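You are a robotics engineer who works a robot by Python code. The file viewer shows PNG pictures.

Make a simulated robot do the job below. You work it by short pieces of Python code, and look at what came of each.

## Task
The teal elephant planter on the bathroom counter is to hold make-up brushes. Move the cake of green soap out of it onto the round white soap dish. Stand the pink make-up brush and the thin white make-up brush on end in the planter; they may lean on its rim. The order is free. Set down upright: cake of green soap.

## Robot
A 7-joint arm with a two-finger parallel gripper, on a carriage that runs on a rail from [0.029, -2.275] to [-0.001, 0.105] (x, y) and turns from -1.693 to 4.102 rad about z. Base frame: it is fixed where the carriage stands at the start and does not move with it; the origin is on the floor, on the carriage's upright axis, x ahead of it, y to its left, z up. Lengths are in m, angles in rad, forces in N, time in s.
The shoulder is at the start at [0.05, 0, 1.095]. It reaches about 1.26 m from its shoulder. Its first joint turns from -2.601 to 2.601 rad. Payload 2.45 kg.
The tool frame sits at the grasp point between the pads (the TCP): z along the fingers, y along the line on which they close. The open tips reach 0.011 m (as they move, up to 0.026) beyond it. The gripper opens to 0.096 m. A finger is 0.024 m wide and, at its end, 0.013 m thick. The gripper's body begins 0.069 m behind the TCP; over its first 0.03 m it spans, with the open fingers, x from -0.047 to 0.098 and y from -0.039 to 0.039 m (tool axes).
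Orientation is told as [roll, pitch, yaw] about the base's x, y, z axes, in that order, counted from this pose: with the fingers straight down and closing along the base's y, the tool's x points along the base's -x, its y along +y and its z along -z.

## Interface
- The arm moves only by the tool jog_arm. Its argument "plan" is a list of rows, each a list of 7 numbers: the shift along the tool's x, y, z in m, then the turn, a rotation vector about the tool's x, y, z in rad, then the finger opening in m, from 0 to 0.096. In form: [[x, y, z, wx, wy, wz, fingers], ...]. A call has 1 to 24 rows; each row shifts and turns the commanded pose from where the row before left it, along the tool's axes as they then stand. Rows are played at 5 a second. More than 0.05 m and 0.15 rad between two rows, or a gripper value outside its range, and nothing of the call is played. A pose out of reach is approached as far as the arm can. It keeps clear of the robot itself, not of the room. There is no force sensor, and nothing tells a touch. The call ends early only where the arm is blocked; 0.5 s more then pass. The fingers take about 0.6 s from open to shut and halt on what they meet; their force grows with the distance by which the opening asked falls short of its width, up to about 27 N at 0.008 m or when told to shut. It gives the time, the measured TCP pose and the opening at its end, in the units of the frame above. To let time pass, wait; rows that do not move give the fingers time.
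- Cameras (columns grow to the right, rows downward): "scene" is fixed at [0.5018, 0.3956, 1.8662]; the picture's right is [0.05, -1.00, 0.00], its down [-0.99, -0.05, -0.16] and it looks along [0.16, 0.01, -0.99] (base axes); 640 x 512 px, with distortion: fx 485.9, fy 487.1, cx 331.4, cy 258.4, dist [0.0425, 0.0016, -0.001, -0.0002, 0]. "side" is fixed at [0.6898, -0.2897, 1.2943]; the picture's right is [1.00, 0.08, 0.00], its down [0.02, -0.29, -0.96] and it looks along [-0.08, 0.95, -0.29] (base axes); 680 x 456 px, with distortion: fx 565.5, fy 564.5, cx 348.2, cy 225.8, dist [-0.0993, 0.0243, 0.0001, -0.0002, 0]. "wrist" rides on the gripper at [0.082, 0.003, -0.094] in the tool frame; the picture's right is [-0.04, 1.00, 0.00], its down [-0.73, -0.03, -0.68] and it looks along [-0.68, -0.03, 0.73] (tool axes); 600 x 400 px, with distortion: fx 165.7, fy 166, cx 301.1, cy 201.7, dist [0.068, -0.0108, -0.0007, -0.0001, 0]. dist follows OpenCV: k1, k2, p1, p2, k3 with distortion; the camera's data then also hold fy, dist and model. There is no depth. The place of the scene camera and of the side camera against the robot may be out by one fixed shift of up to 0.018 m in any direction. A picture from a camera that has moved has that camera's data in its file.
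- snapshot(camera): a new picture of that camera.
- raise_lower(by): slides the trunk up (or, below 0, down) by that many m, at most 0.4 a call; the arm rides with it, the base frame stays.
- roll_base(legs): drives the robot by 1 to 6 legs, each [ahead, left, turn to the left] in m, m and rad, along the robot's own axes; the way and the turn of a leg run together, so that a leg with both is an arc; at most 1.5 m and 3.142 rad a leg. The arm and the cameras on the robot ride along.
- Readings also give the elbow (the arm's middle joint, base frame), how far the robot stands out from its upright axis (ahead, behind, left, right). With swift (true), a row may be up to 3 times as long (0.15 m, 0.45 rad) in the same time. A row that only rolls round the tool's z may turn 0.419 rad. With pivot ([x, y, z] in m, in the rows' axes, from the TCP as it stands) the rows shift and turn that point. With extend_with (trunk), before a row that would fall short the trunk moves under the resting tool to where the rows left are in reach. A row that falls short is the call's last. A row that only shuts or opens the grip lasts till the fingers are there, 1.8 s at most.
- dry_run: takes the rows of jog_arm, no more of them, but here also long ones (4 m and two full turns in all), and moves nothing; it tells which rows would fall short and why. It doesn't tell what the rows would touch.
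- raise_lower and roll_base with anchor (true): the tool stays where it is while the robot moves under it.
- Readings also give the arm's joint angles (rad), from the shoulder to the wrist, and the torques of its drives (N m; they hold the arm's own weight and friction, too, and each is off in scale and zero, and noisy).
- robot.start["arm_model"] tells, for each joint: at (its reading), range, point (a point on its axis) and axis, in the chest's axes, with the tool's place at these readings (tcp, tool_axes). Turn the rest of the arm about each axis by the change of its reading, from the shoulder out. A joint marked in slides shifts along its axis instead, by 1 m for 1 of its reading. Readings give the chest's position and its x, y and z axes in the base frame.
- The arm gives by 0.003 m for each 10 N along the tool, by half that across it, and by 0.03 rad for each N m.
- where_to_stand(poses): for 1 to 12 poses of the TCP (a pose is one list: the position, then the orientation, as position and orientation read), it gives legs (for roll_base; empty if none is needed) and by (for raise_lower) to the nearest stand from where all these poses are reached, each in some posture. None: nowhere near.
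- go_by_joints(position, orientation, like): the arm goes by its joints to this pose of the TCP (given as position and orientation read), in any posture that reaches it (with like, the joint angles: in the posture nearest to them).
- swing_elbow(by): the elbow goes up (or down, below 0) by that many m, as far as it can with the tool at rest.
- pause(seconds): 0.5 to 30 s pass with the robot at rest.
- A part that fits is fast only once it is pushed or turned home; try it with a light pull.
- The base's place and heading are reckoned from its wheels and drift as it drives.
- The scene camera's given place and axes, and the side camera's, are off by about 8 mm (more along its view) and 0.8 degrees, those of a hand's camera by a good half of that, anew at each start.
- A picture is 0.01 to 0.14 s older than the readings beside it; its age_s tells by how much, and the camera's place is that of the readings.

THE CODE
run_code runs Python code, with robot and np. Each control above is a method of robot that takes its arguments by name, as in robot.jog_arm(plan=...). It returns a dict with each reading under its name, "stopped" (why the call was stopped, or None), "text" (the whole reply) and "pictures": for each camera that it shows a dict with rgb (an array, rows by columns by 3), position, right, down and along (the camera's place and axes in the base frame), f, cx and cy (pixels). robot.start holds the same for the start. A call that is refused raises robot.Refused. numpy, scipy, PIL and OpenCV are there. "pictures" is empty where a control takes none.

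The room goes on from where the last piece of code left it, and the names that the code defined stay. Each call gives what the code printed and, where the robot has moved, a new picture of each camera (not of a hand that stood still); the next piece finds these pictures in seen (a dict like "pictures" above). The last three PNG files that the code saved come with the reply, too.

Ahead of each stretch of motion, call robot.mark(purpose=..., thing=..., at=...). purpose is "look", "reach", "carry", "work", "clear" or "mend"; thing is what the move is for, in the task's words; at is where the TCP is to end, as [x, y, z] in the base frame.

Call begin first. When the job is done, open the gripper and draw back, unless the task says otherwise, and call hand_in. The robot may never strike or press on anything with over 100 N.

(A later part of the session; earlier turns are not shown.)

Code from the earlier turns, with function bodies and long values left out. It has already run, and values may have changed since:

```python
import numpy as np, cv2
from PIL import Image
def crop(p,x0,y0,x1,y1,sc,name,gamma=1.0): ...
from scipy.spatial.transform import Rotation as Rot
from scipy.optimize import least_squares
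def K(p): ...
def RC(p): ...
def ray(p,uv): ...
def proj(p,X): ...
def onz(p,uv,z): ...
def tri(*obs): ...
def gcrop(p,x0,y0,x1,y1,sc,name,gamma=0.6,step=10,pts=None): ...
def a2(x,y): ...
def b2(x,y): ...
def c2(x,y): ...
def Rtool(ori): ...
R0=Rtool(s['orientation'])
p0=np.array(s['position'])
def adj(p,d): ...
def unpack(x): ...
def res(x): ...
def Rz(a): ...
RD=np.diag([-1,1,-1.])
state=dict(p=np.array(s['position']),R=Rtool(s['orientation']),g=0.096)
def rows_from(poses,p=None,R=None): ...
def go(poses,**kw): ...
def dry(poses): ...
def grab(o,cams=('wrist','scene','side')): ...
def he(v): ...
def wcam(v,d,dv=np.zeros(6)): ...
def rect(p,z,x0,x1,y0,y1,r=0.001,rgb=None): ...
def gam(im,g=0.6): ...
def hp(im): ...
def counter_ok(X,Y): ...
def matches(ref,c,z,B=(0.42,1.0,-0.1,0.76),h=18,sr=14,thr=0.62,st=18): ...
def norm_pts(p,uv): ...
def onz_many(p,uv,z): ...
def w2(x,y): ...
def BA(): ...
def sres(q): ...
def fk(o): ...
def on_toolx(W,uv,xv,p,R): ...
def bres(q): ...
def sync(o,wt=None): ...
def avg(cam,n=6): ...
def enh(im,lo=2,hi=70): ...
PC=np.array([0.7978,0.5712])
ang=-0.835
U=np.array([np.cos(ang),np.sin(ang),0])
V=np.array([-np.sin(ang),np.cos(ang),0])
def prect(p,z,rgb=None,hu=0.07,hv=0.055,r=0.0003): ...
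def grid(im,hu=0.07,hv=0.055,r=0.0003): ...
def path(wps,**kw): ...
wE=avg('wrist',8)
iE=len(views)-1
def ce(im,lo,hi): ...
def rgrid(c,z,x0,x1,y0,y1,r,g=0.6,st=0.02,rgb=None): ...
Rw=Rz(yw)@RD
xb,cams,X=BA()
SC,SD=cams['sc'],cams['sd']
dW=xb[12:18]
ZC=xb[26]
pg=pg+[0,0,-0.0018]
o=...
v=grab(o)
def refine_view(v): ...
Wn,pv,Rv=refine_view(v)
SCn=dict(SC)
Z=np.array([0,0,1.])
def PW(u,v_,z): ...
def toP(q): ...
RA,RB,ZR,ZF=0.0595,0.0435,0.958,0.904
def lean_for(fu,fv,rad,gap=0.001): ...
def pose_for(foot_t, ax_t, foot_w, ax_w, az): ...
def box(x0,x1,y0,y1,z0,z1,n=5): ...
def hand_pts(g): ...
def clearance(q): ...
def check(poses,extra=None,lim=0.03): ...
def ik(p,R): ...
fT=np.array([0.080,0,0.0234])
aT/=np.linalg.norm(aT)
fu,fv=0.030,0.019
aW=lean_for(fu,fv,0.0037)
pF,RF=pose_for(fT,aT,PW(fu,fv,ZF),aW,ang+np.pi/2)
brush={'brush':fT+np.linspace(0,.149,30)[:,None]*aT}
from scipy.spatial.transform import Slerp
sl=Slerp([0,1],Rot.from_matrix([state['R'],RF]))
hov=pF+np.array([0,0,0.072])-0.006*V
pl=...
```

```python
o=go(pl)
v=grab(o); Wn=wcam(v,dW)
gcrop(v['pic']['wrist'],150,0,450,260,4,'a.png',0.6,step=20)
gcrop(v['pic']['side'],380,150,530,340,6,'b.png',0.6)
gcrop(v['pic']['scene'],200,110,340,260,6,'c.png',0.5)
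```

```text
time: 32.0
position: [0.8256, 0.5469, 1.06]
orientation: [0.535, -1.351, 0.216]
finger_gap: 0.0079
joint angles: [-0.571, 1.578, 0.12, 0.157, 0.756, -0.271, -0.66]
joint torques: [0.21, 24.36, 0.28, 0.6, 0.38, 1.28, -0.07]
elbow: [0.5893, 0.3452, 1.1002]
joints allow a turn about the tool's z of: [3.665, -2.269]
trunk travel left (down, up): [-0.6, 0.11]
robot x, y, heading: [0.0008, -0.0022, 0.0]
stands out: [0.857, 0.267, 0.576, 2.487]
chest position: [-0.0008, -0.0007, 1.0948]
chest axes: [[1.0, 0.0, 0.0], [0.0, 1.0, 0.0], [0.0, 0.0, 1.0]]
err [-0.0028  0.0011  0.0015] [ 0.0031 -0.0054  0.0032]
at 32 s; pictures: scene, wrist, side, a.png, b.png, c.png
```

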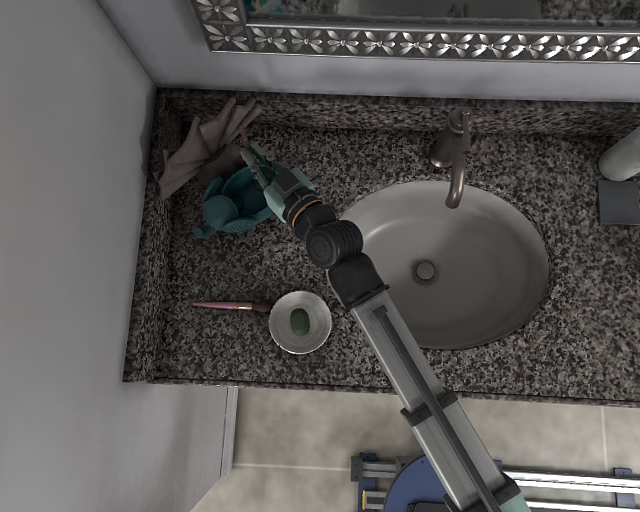

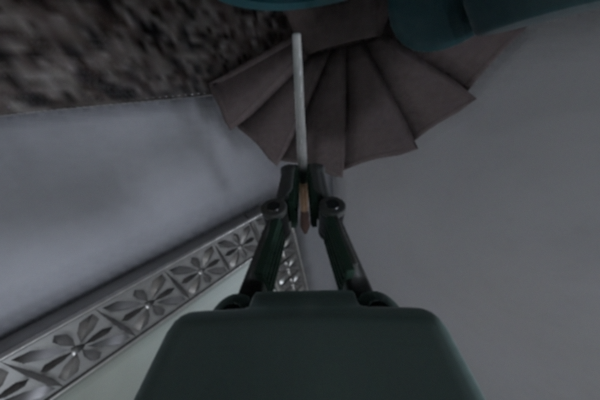

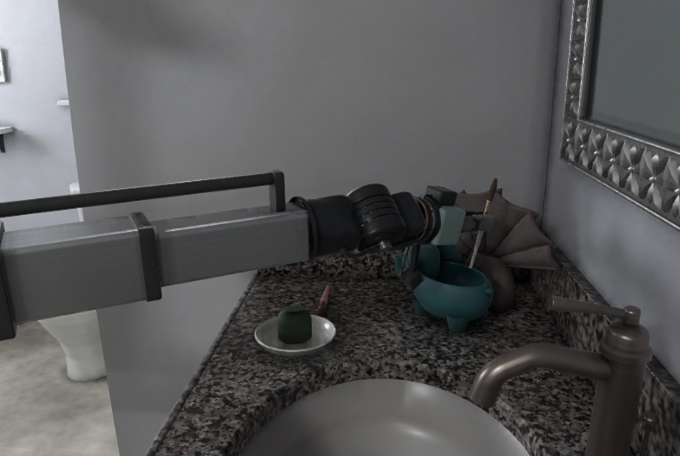

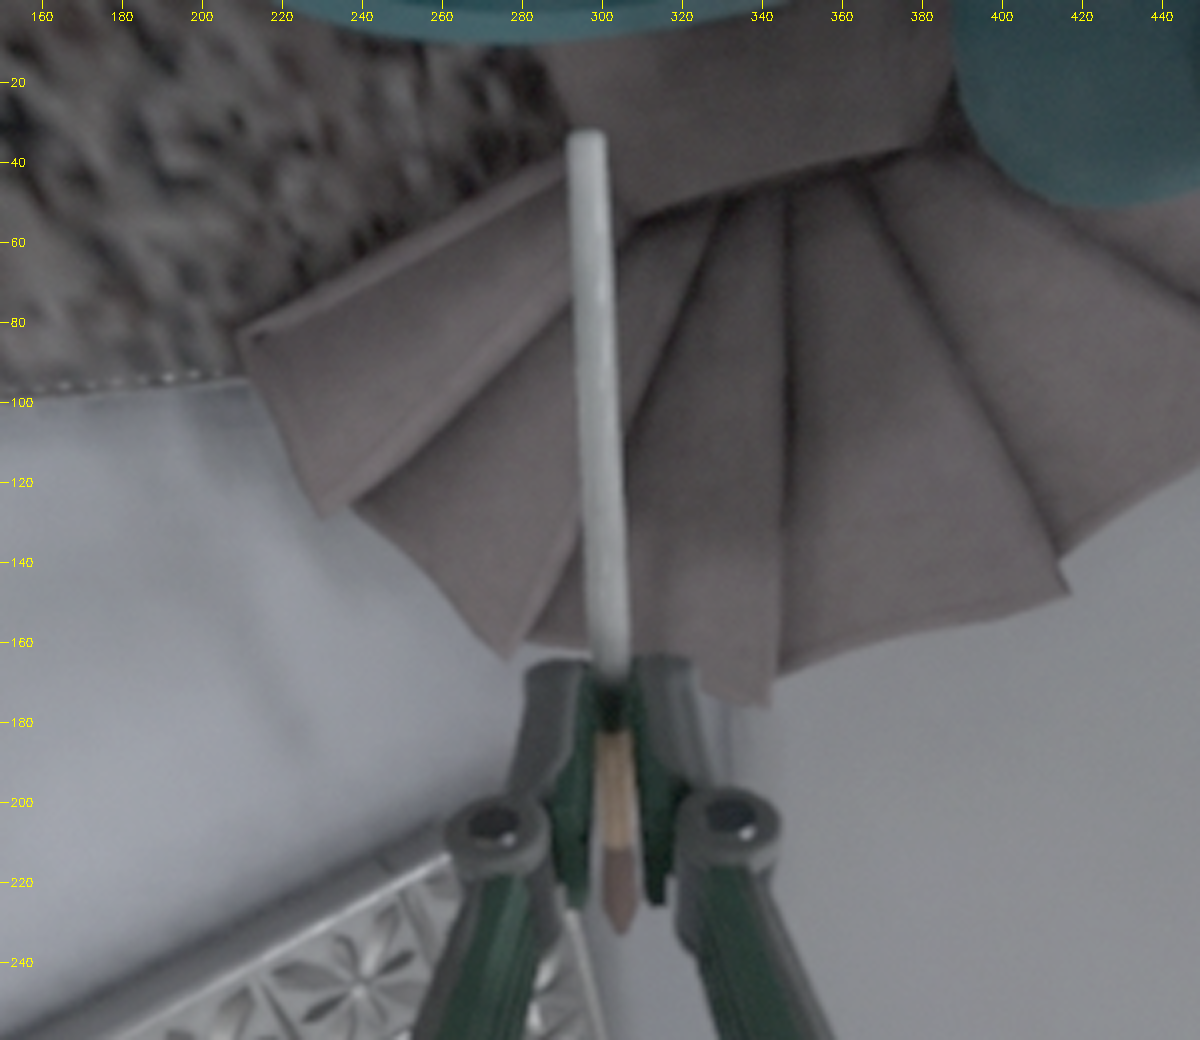

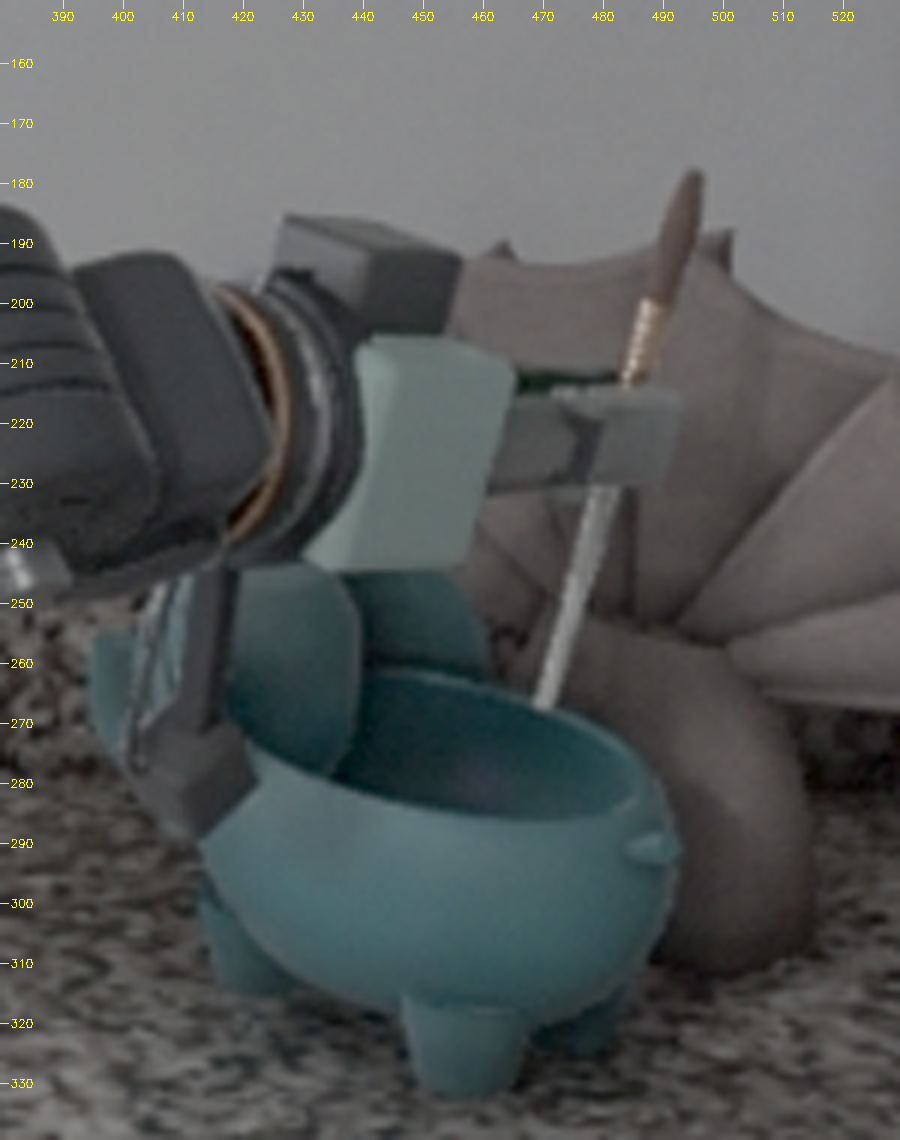

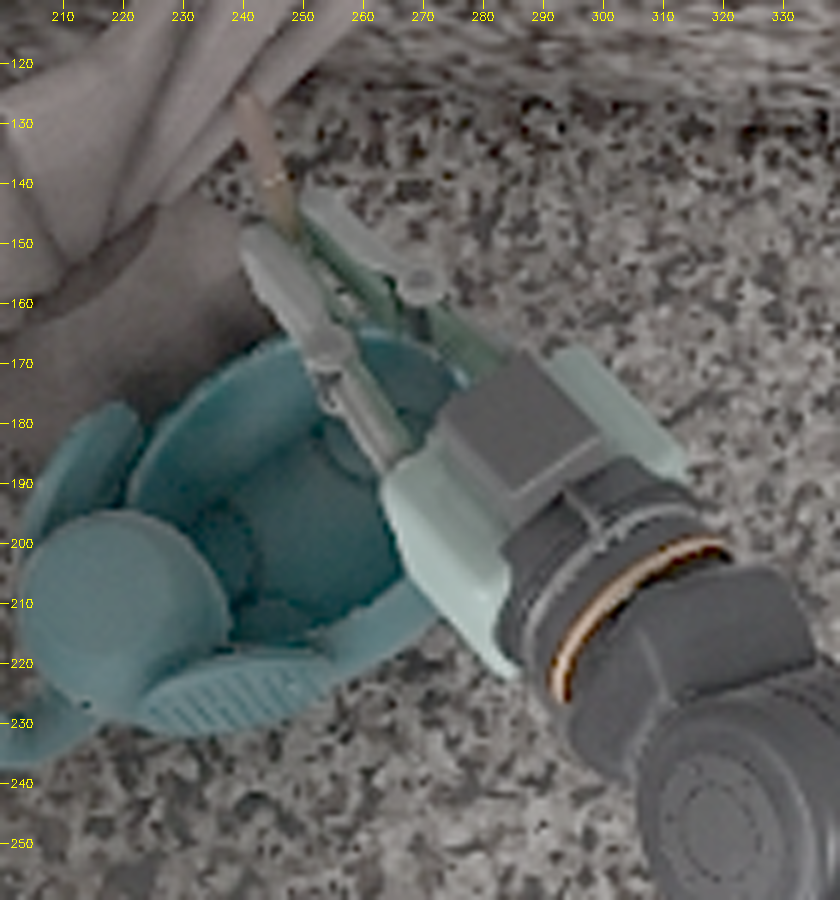

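```python
pm,Rm=v['p'],v['R']; pf_,Rf_=fk(o)
for nm,t,a,b in (('tip',np.array([-0.0686,-0.0005,0.0213]),(240,125),(495.3,178)),('ferr',np.array([-0.0368,0,0.0222]),(245,139.5),(488.3,200.3))):
    q,e=tri((SC,a),(SD,b)); print(nm,q,e,'read',pm+Rm@t,'fk',pf_+Rf_@t,'cmd',state['p']+state['R']@t)
for nm,(p_,R_) in dict(read=(pm,Rm),fk=(pf_,Rf_),cmd=(state['p'],state['R'])).items():
    print(nm,toP(p_+R_@fT),proj(SD,[p_+R_@fT,p_+R_@(fT+0.149*aT)]).round(1).tolist(),proj(SC,p_+R_@(fT+0.149*aT)).round(1))
q,e=tri((Wn,(296,32.5)),(SD,(470,267.5))); print(toP(q),e)
print('rim in wrist',toP([onz(Wn,u_,0.958) for u_ in [(240,6),(275,10.5),(310,8),(335,2)]]))
```

```text
tip [0.8539 0.5627 1.1217] [0.0005, 0.0005] read [0.8557 0.5642 1.1229] fk [0.8537 0.5614 1.1223] cmd [0.8589 0.5632 1.1212]
ferr [0.8451 0.5605 1.0865] [0.0006, 0.0006] read [0.8492 0.5637 1.0918] fk [0.8472 0.5609 1.0912] cmd [0.8522 0.5626 1.0901]
read [[0.0274 0.0121 0.9775]] [[470.7, 266.1], [496.1, 176.9]] [[239.  123.1]]
fk [[0.0281 0.0088 0.977 ]] [[469.7, 267.0], [495.1, 177.6]] [[240.7 124.5]]
cmd [[0.03  0.013 0.976]] [[472.3, 267.3], [498.2, 178.2]] [[240.  121.8]]
[[0.0278 0.0099 0.977 ]] [0.0011, 0.0011]
rim in wrist [[0.055  0.0383 0.958 ]
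 [0.0378 0.0526 0.958 ]
 [0.0163 0.0607 0.958 ]
 [0.0007 0.0612 0.958 ]]
at 32 s; pictures: none, as the robot has not moved
```

```python
off=0.002*U+0.003*V-0.001*Z
o=go(path([(pF+off-0.004*V+0.03*Z,RF,0.),(pF+off-0.0015*V+0.006*Z,RF,0.)],vmax=0.018))
v=grab(o); Wn=wcam(v,dW)
def rep(o,fT):
    for nm,(p_,R_) in dict(read=(np.array(o['position']),Rtool(o['orientation'])),fk=fk(o)).items(): print(nm,'foot',toP(p_+R_@fT))
rep(o,fT)
gcrop(v['pic']['wrist'],200,60,400,260,5,'a.png',0.6,step=20)
gcrop(v['pic']['side'],380,190,530,350,7,'b.png',0.6)
gcrop(v['pic']['scene'],210,125,310,225,9,'c.png',0.5)
```

```text
time: 33.7
position: [0.834, 0.5495, 0.9925]
orientation: [0.533, -1.349, 0.215]
finger_gap: 0.0079
joint angles: [-0.569, 1.489, 0.127, 0.164, 1.042, -0.22, -0.955]
joint torques: [0.72, 24.31, -2.44, -0.85, 0.3, 1.0, -0.05]
elbow: [0.5988, 0.3483, 1.042]
joints allow a turn about the tool's z of: [4.014, -2.094]
trunk travel left (down, up): [-0.6, 0.11]
robot x, y, heading: [0.0008, -0.0022, 0.0]
stands out: [0.866, 0.267, 0.579, 2.487]
chest position: [-0.0009, -0.0007, 1.0948]
chest axes: [[1.0, 0.0, 0.0001], [0.0, 1.0, 0.0], [-0.0001, 0.0, 1.0]]
err [-0.0013  0.0001  0.001 ] [ 0.0022 -0.0036  0.0003]
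read foot [[0.0311 0.02   0.91  ]]
fk foot [[0.0307 0.0196 0.91  ]]
at 34 s; pictures: scene, wrist, side, a.png, b.png, c.png
```

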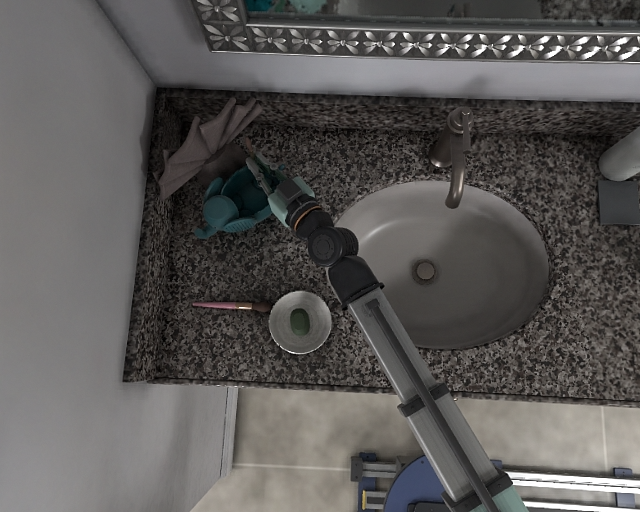

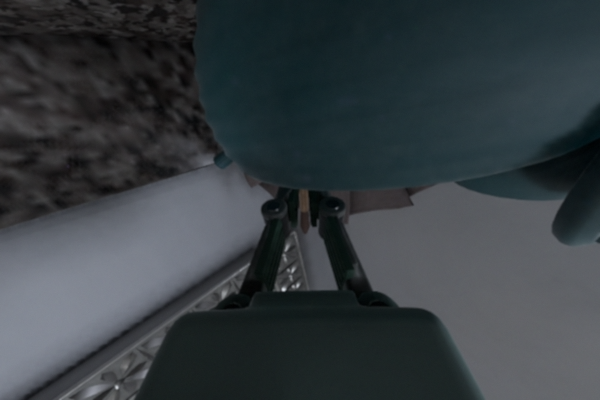

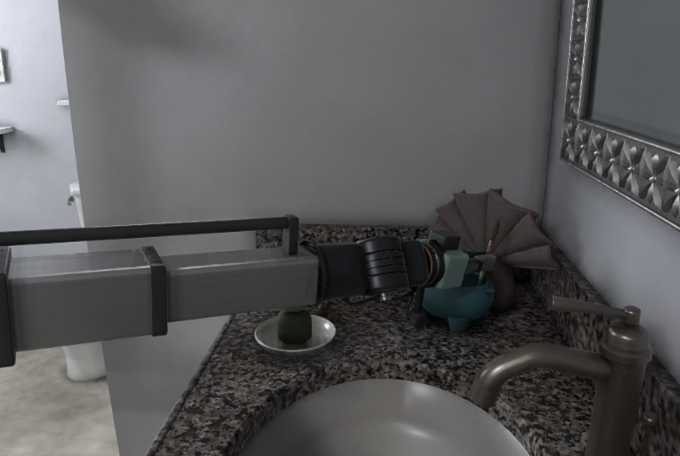

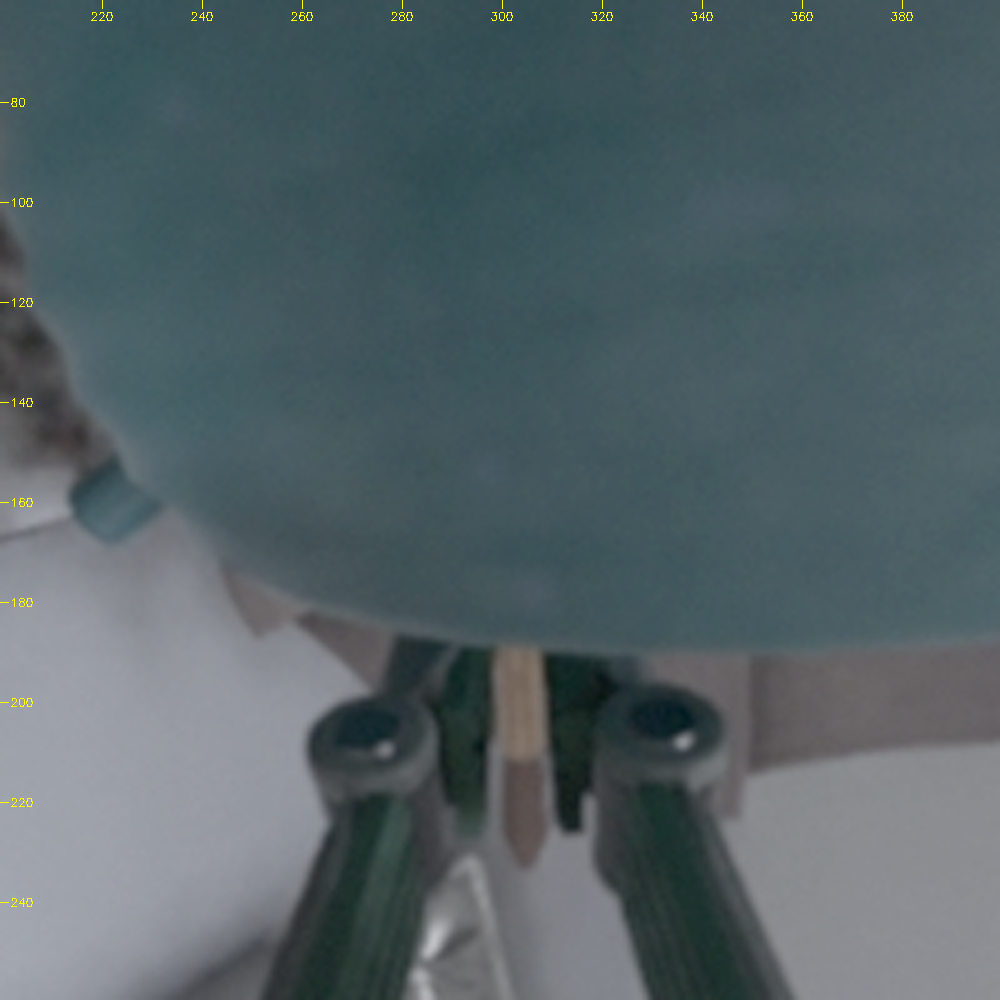

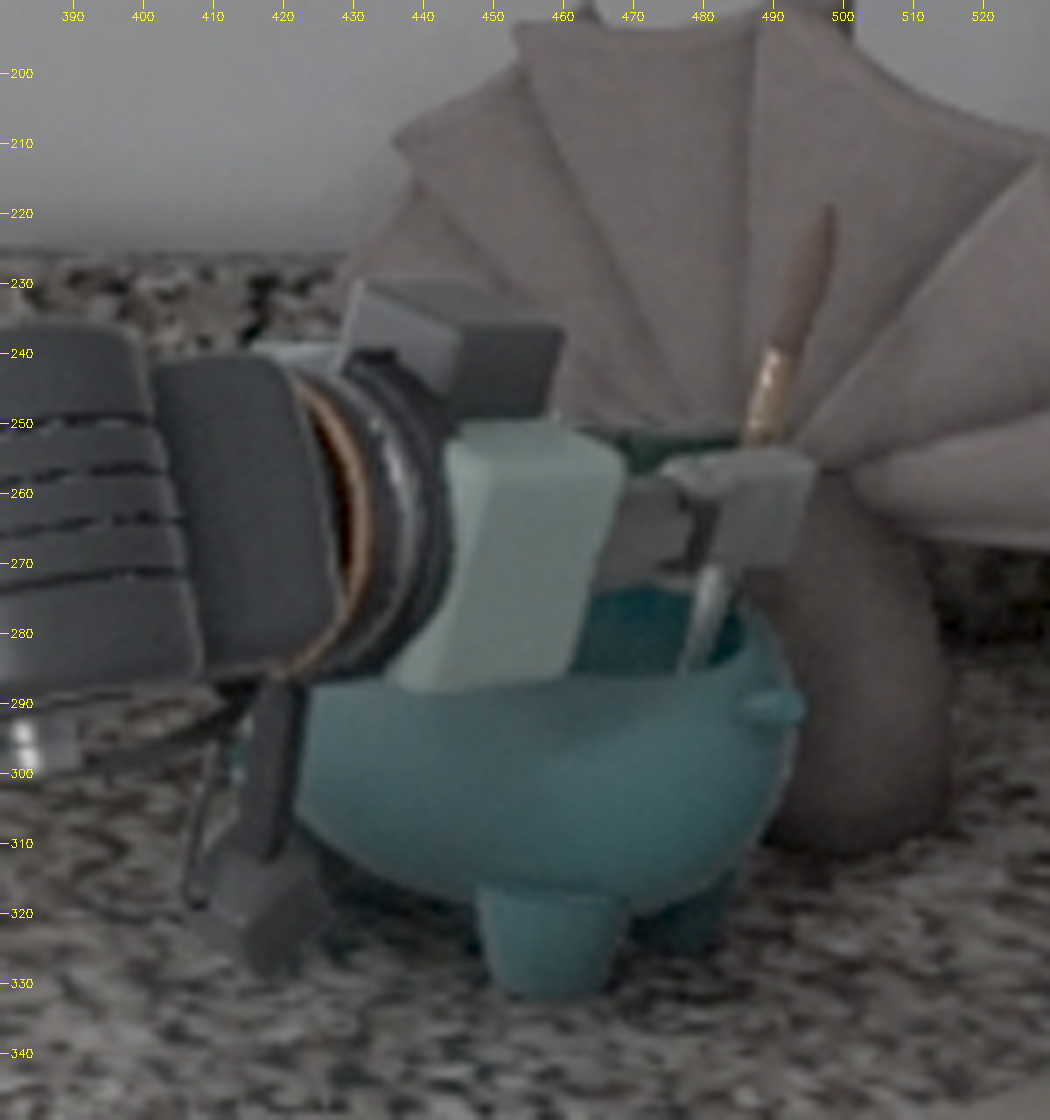

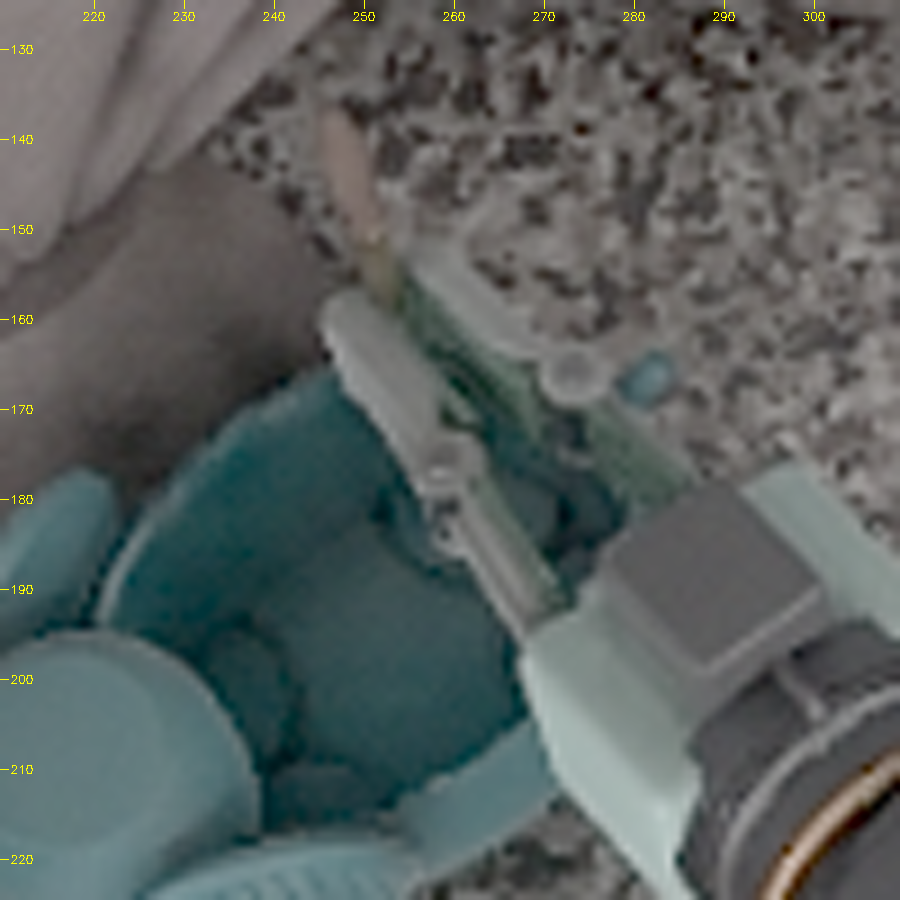

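```python
nW=0.533*U+0.846*V
t0=np.array(o['joint torques'])
o=go(path([(state['p']-0.0008*nW-0.0055*Z,RF,0.)],n=3))
v=grab(o); rep(o,fT); print(np.array(o['joint torques'])-t0)
gcrop(v['pic']['side'],430,200,530,320,9,'b.png',0.6)
```

```text
time: 34.6
position: [0.834, 0.5492, 0.9906]
orientation: [0.558, -1.355, 0.191]
finger_gap: 0.0079
joint angles: [-0.571, 1.484, 0.127, 0.162, 1.082, -0.209, -0.991]
joint torques: [0.81, 16.99, -3.5, -2.14, -0.01, -0.13, -0.09]
elbow: [0.5961, 0.3496, 1.038]
joints allow a turn about the tool's z of: [4.014, -2.094]
trunk travel left (down, up): [-0.6, 0.11]
robot x, y, heading: [0.0008, -0.0022, 0.0]
stands out: [0.865, 0.267, 0.579, 2.487]
chest position: [-0.0001, 0.0006, 1.0959]
chest axes: [[1.0, 0.0, 0.0006], [0.0, 1.0, 0.0004], [-0.0006, -0.0004, 1.0]]
err [-0.0005 -0.      0.0046] [ 0.0087 -0.0083  0.0007]
read foot [[0.0312 0.0204 0.9082]]
fk foot [[0.029  0.0201 0.91  ]]
[ 0.09 -7.32 -1.06 -1.29 -0.31 -1.13 -0.04]
at 35 s; pictures: scene, wrist, side, b.png
```

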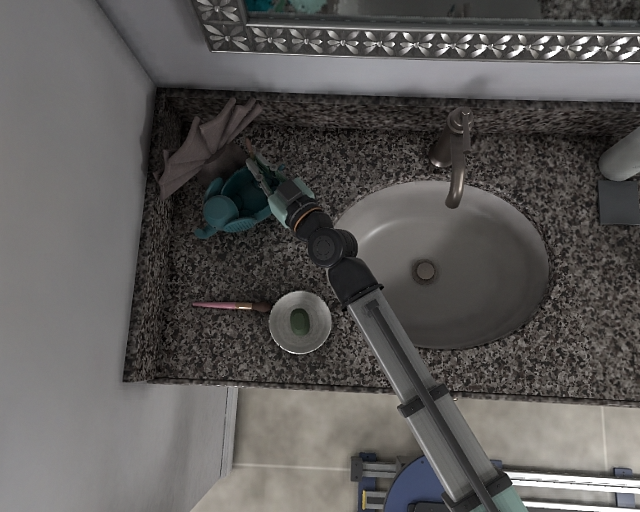

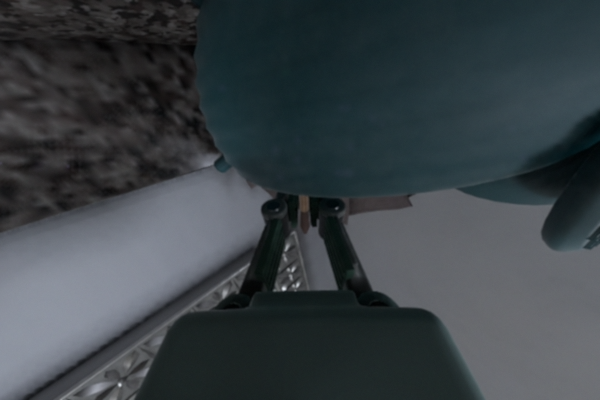

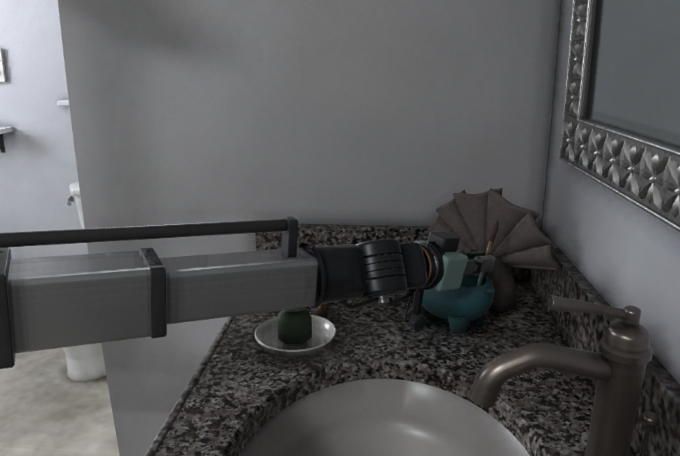

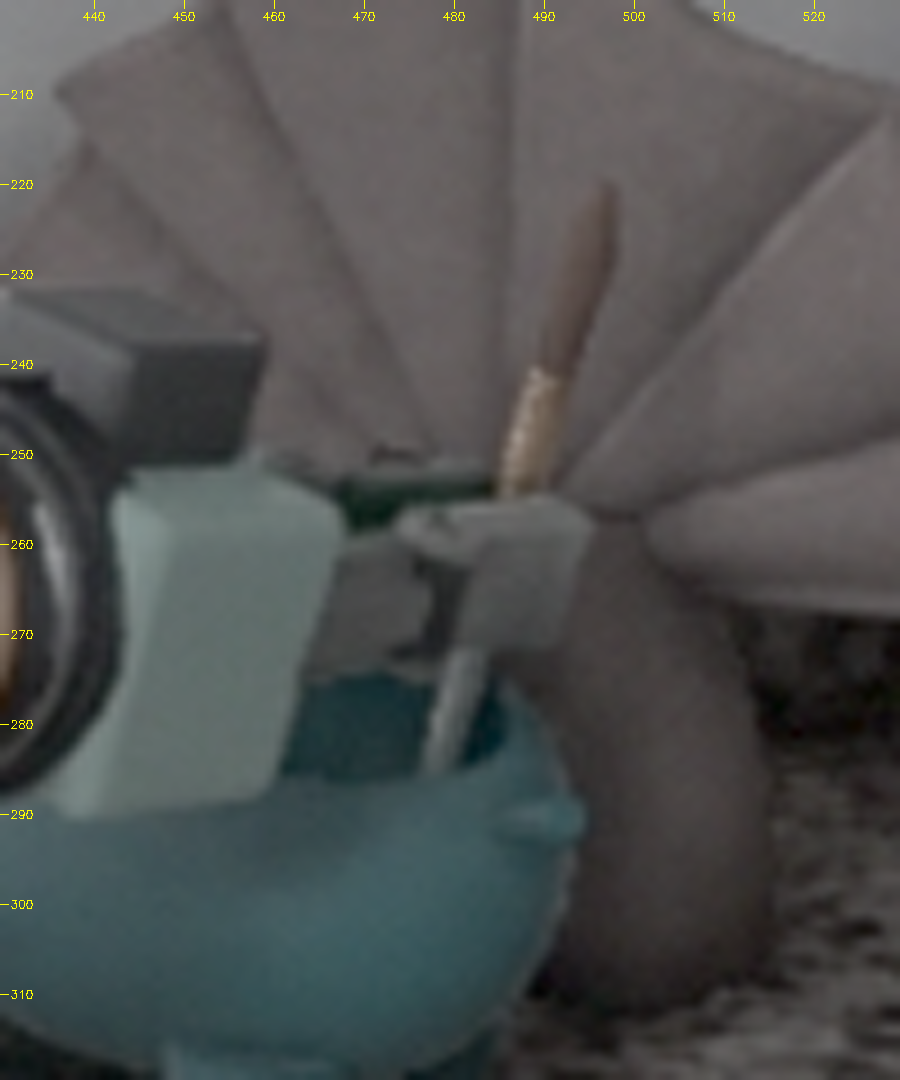

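```python
robot.mark(purpose='clear',thing='thin white make-up brush',at=list(map(float,state['p']-0.05*RF[:,2]+0.02*Z)))
pr=state['p']+0.0037*Z
o=go([(pr,RF,0.0),(pr,RF,0.0),(pr,RF,0.0145)])
v=grab(o); rep(o,fT); print(np.array(o['joint torques'])-t0)
gcrop(v['pic']['side'],430,200,530,320,9,'b.png',0.6)
gcrop(v['pic']['wrist'],250,160,360,260,8,'a.png',0.6)
gcrop(v['pic']['scene'],210,125,310,225,9,'c.png',0.5)
```

```text
time: 35.4
position: [0.834, 0.5497, 0.9907]
orientation: [0.539, -1.354, 0.207]
finger_gap: 0.0148
joint angles: [-0.571, 1.485, 0.127, 0.162, 1.056, -0.213, -0.969]
joint torques: [0.97, 25.1, -3.61, -1.97, 0.23, 0.64, 0.04]
elbow: [0.5951, 0.3501, 1.0398]
joints allow a turn about the tool's z of: [4.014, -2.094]
trunk travel left (down, up): [-0.6, 0.11]
robot x, y, heading: [0.0008, -0.0022, 0.0]
stands out: [0.868, 0.267, 0.583, 2.487]
chest position: [-0.0002, 0.0005, 1.0957]
chest axes: [[1.0, 0.0001, 0.0], [-0.0001, 1.0, 0.0], [0.0, 0.0, 1.0]]
err [-0.0005  0.0005  0.001 ] [ 0.0045 -0.0082 -0.0019]
read foot [[0.0311 0.0205 0.9083]]
fk foot [[0.029  0.0192 0.9085]]
[ 0.25  0.79 -1.17 -1.12 -0.07 -0.36  0.09]
at 36 s; pictures: scene, wrist, side, b.png, a.png, c.png
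```

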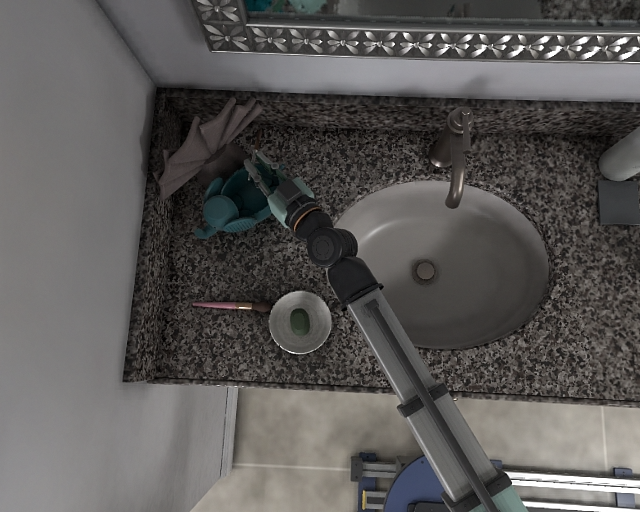

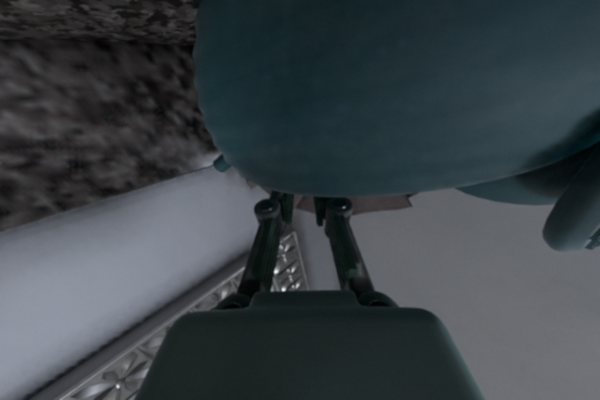

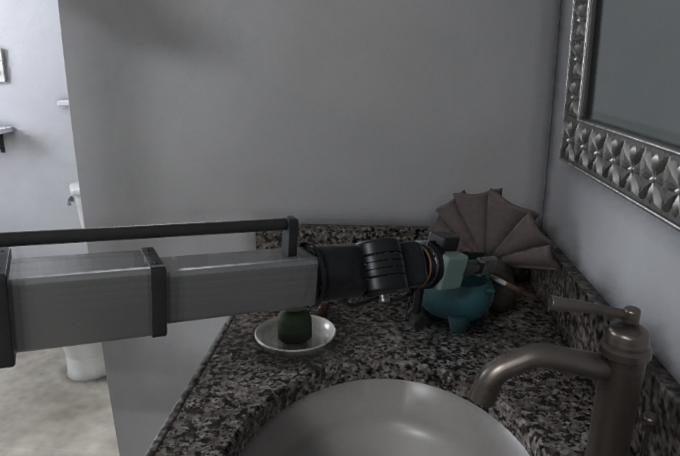

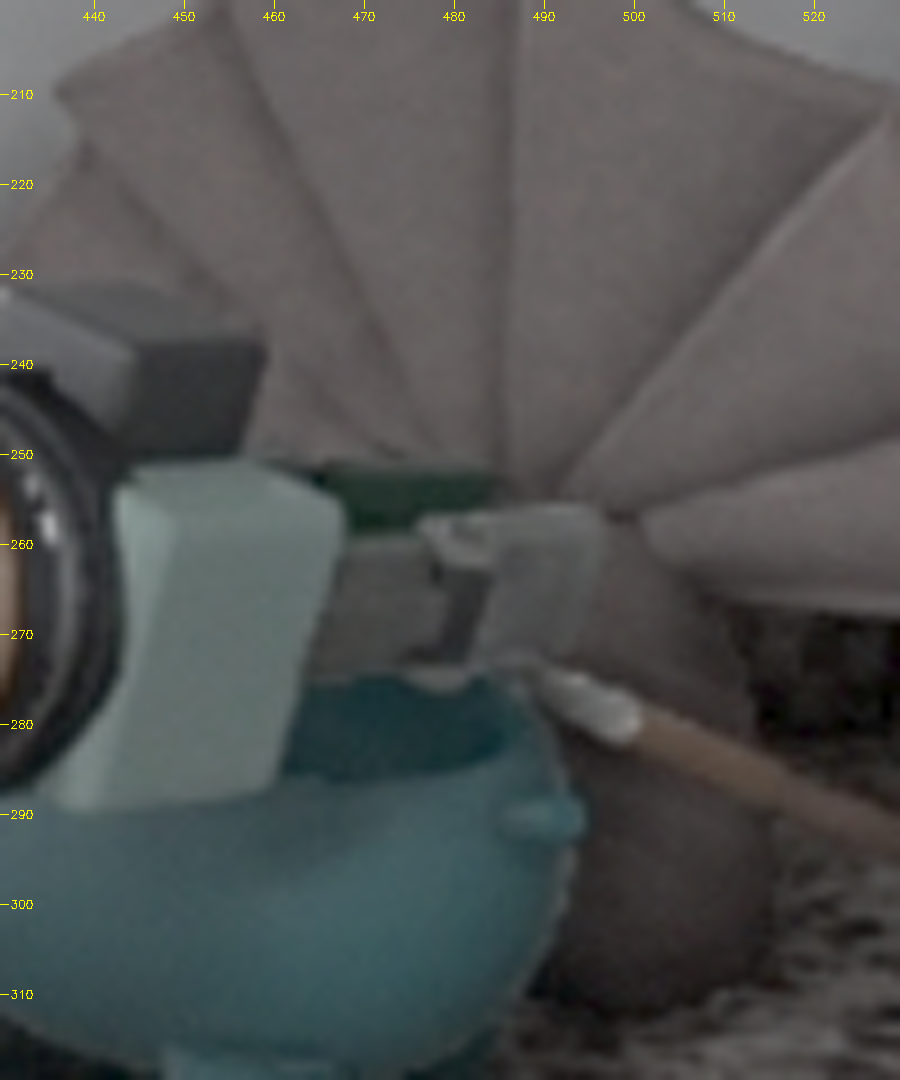

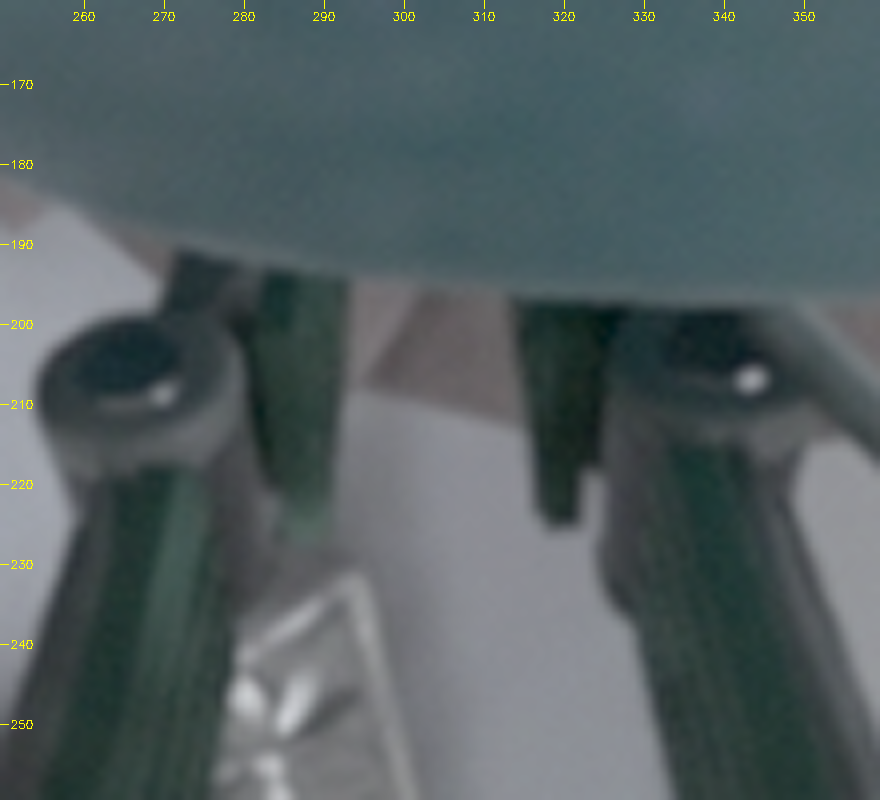

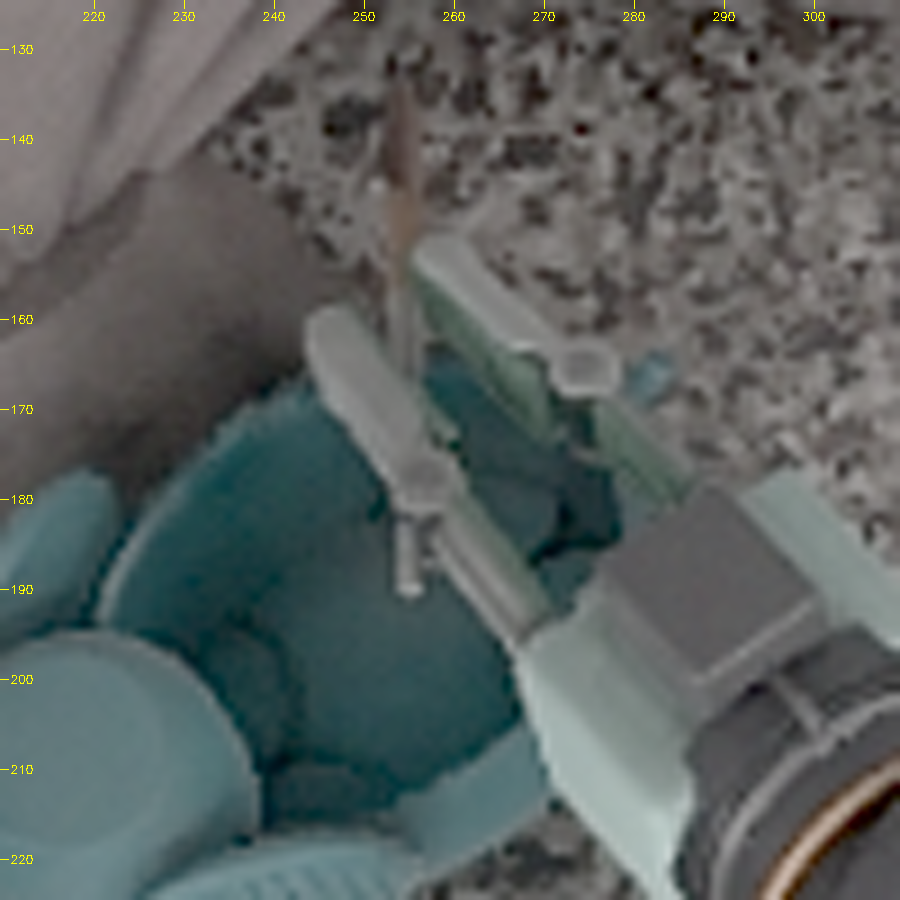

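```python
SCn=dict(SC); SCn['rgb']=avg('scene',6).astype(np.uint8); SDn=dict(SD); SDn['rgb']=avg('side',6).astype(np.uint8); Wn=wcam(v,dW); Wn['rgb']=avg('wrist',6).astype(np.uint8)
gcrop(SDn,440,240,560,330,10,'b.png',0.45)
gcrop(SCn,230,120,290,205,13,'c.png',0.45)
gcrop(Wn,200,130,460,300,5,'a.png',0.45)
for nm,a,b in (('ferr start',(254.3,156),(500,280)),('ferr end',(254.3,145),(516,287.5))):
    q,e=tri((SC,a),(SD,b)); print(nm,q,toP(q),e,v['R'].T@(q-v['p']))
```

```text
ferr start [0.8741 0.5707 0.9493] [[0.0516 0.0563 0.9493]] [0.0024, 0.0024] [ 0.0311 -0.0158  0.0505]
ferr end [0.903  0.5757 0.9348] [[0.0673 0.081  0.9348]] [0.0021, 0.0021] [ 0.0389 -0.033   0.0771]
at 36 s; pictures: b.png, c.png, a.png
```

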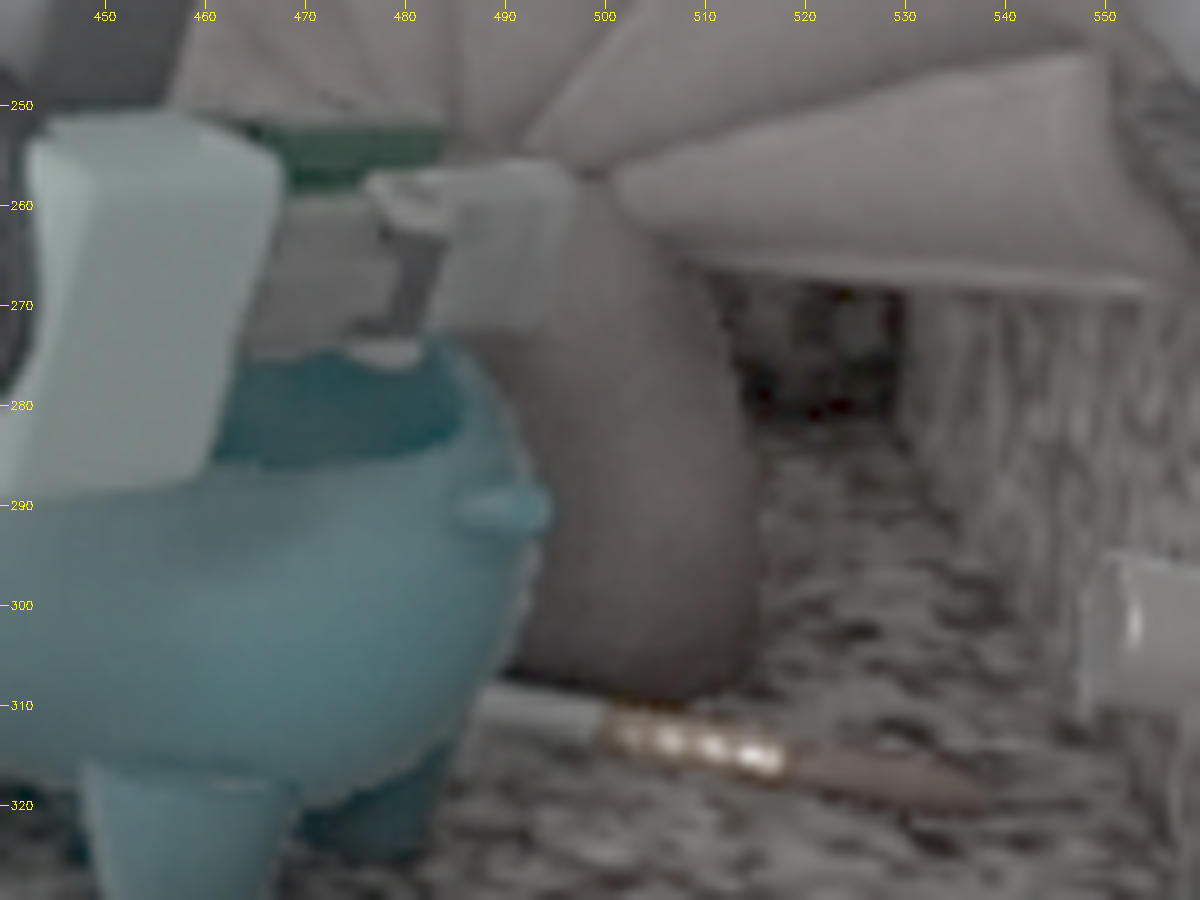

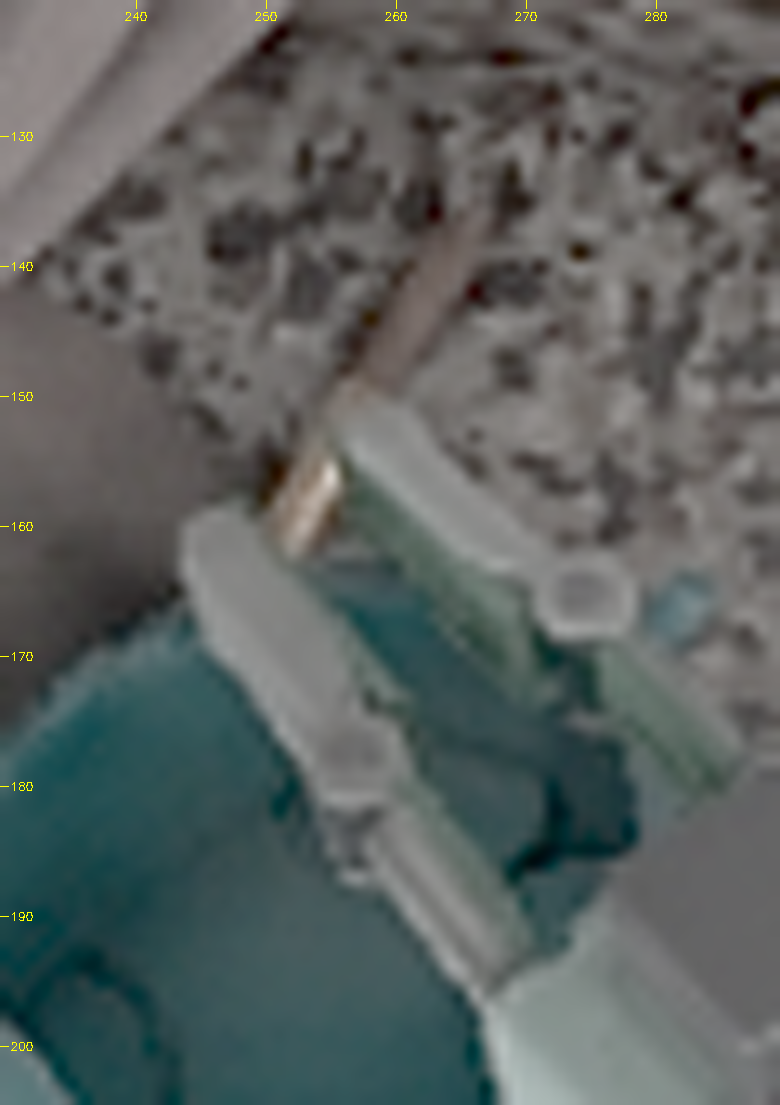

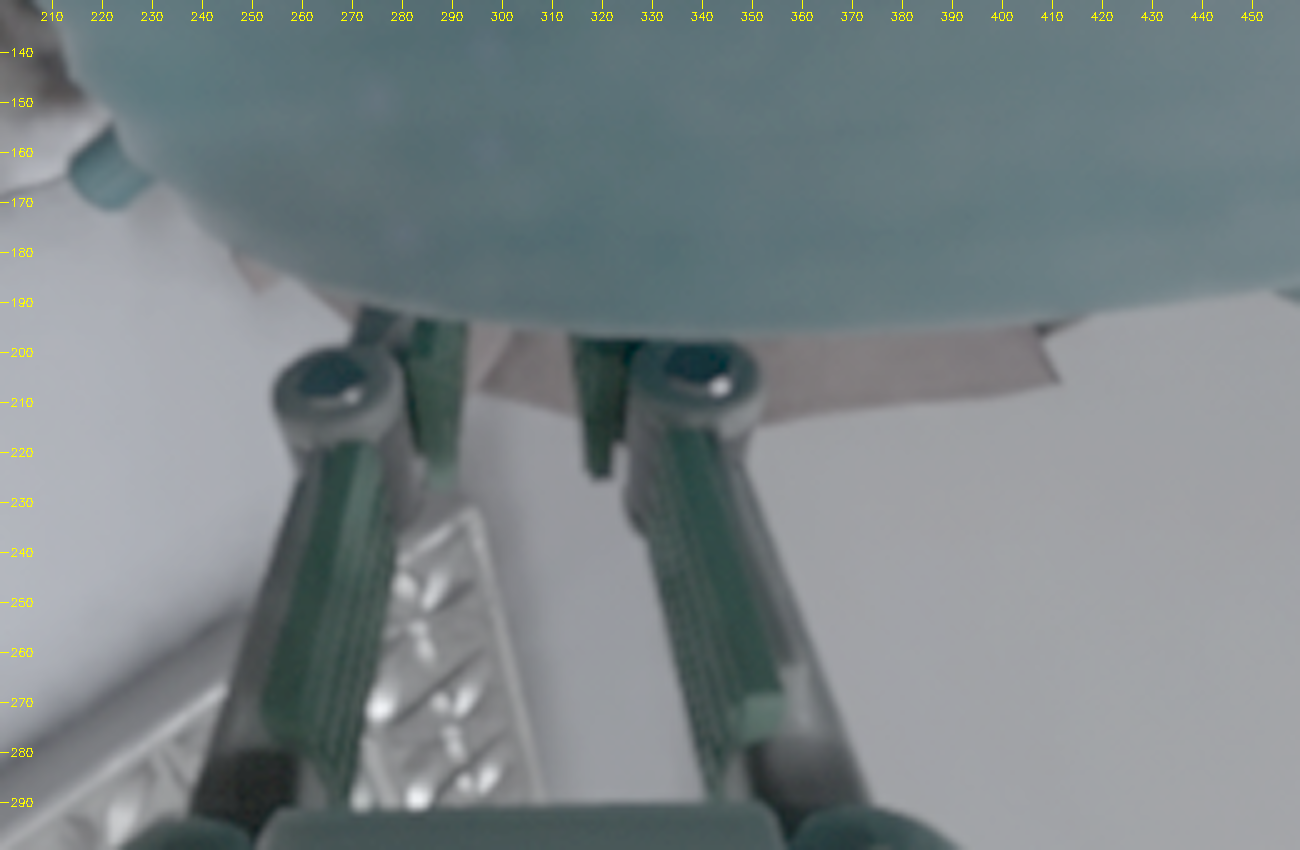

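```python
import math,time
def sim2d(mu,Lc,th0,L=0.149,kg=0.037,rim=(0.0,0.958),floor=lambda x:(0.9085,0.0),gap=0.001,T=0.8,wall=-0.085,zf=0.9085,rad=0.004,stop=117):
    # x toward the rim; the foot starts on the floor
    th=math.radians(th0); fx=rim[0]-(rad+gap)/math.cos(th)-(rim[1]-zf)*math.tan(th)
    x=fx+Lc*math.sin(th); z=zf+Lc*math.cos(th); vx=vz=w=0.; dt=2e-5; k=2e5; c=600.; smax=0
    for i in range(int(T/dt)):
        s_,c_=math.sin(th),math.cos(th); Fx=0.;Fz=-9.81;Tq=0.
        def app(px,pz,nx,nz,pen):
            rx,rz=px-x,pz-z; ux=vx+w*rz; uz=vz-w*rx
            N=max(0,k*pen-c*(ux*nx+uz*nz)); ut=-ux*nz+uz*nx; f=-max(-mu*N,min(mu*N,5000*ut))
            a,b=N*nx-f*nz,N*nz+f*nx; return a,b,a*rz-b*rx
        px,pz=x-Lc*s_,z-Lc*c_; h,sl=floor(px); cs=[]
        if pz<h: n=math.hypot(1,sl); cs.append((px,pz,-sl/n,1/n,(h-pz)/n))
        if px<wall and pz<rim[1]: cs.append((px,pz,1,0,wall-px))
        s=(rim[0]-px)*s_+(rim[1]-pz)*c_; d=(rim[0]-px)*c_-(rim[1]-pz)*s_; smax=max(smax,s)
        if 0<s<L and -0.004<d<rad: cs.append((rim[0],rim[1],-c_,s_,rad-d))
        for q in cs: a,b,t=app(*q); Fx+=a;Fz+=b;Tq+=t
        vx+=Fx*dt;vz+=Fz*dt;w+=Tq/kg**2*dt;x+=vx*dt;z+=vz*dt;th+=w*dt
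        if th>math.radians(stop): return 'OUT t%.2f s%.3f smax%.3f'%(i*dt,s,smax)
    return 'in %.0f w%.2f'%(math.degrees(th),w)
t=time.time()
flat=lambda x:((0.9085,0) if x>-0.03 else (0.904,0))
slope=lambda x:((0.9085+(x+0.0155)*0.4,0.4) if x>-0.0268 else (0.904,0))
for Lc in (0.08,0.09):
  for mu in (0.2,0.3,0.4,0.5,0.7,1.0):
    print(Lc,mu,'flat:',sim2d(mu,Lc,12,floor=flat),'| slope:',sim2d(mu,Lc,12,floor=slope))
print(time.time()-t)
for nm,a,b in (('ferr start',(250.8,162.5),(499.5,311.5)),('ferr end',(257.5,149.5),(518,315.5)),('tip',(267.3,135.5),(538,319.3))):
    q,e=tri((SC,a),(SD,b)); print(nm,q,toP(q),e, onz(SC,a,0.884),onz(SD,b,0.884))
```

```text
0.08 0.2 flat: in 55 w0.00 | slope: in 55 w-0.00
0.08 0.3 flat: in 55 w-0.00 | slope: in 55 w-0.00
0.08 0.4 flat: in 55 w-0.00 | slope: in 55 w-0.00
0.08 0.5 flat: in 55 w0.00 | slope: in 55 w-0.00
0.08 0.7 flat: in 17 w0.01 | slope: in 52 w0.00
0.08 1.0 flat: in 16 w0.01 | slope: in 25 w0.01
0.09 0.2 flat: OUT t0.30 s0.080 smax0.086 | slope: in 55 w-0.00
0.09 0.3 flat: OUT t0.32 s0.084 smax0.086 | slope: in 72 w-0.00
0.09 0.4 flat: OUT t0.33 s0.084 smax0.085 | slope: OUT t0.22 s0.080 smax0.080
0.09 0.5 flat: OUT t0.32 s0.085 smax0.085 | slope: OUT t0.24 s0.081 smax0.081
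0.09 0.7 flat: OUT t0.36 s0.083 smax0.083 | slope: OUT t0.29 s0.085 smax0.085
0.09 1.0 flat: in 20 w0.02 | slope: OUT t0.31 s0.079 smax0.079
2.5051188468933105
ferr start [0.8838 0.5904 0.8841] [[0.0435 0.0766 0.8841]] [0.0008, 0.0008] [0.883  0.5904 0.884 ] [0.8847 0.5912 0.884 ]
ferr end [0.9135 0.5788 0.8831] [[0.0721 0.0908 0.8831]] [0.0003, 0.0003] [0.9128 0.5786 0.884 ] [0.9134 0.5771 0.884 ]
tip [0.9435 0.5597 0.8865] [[0.1063 0.1003 0.8865]] [0.0008, 0.0008] [0.9455 0.5602 0.884 ] [0.944  0.5643 0.884 ]
at 36 s; pictures: none, as the robot has not moved
```

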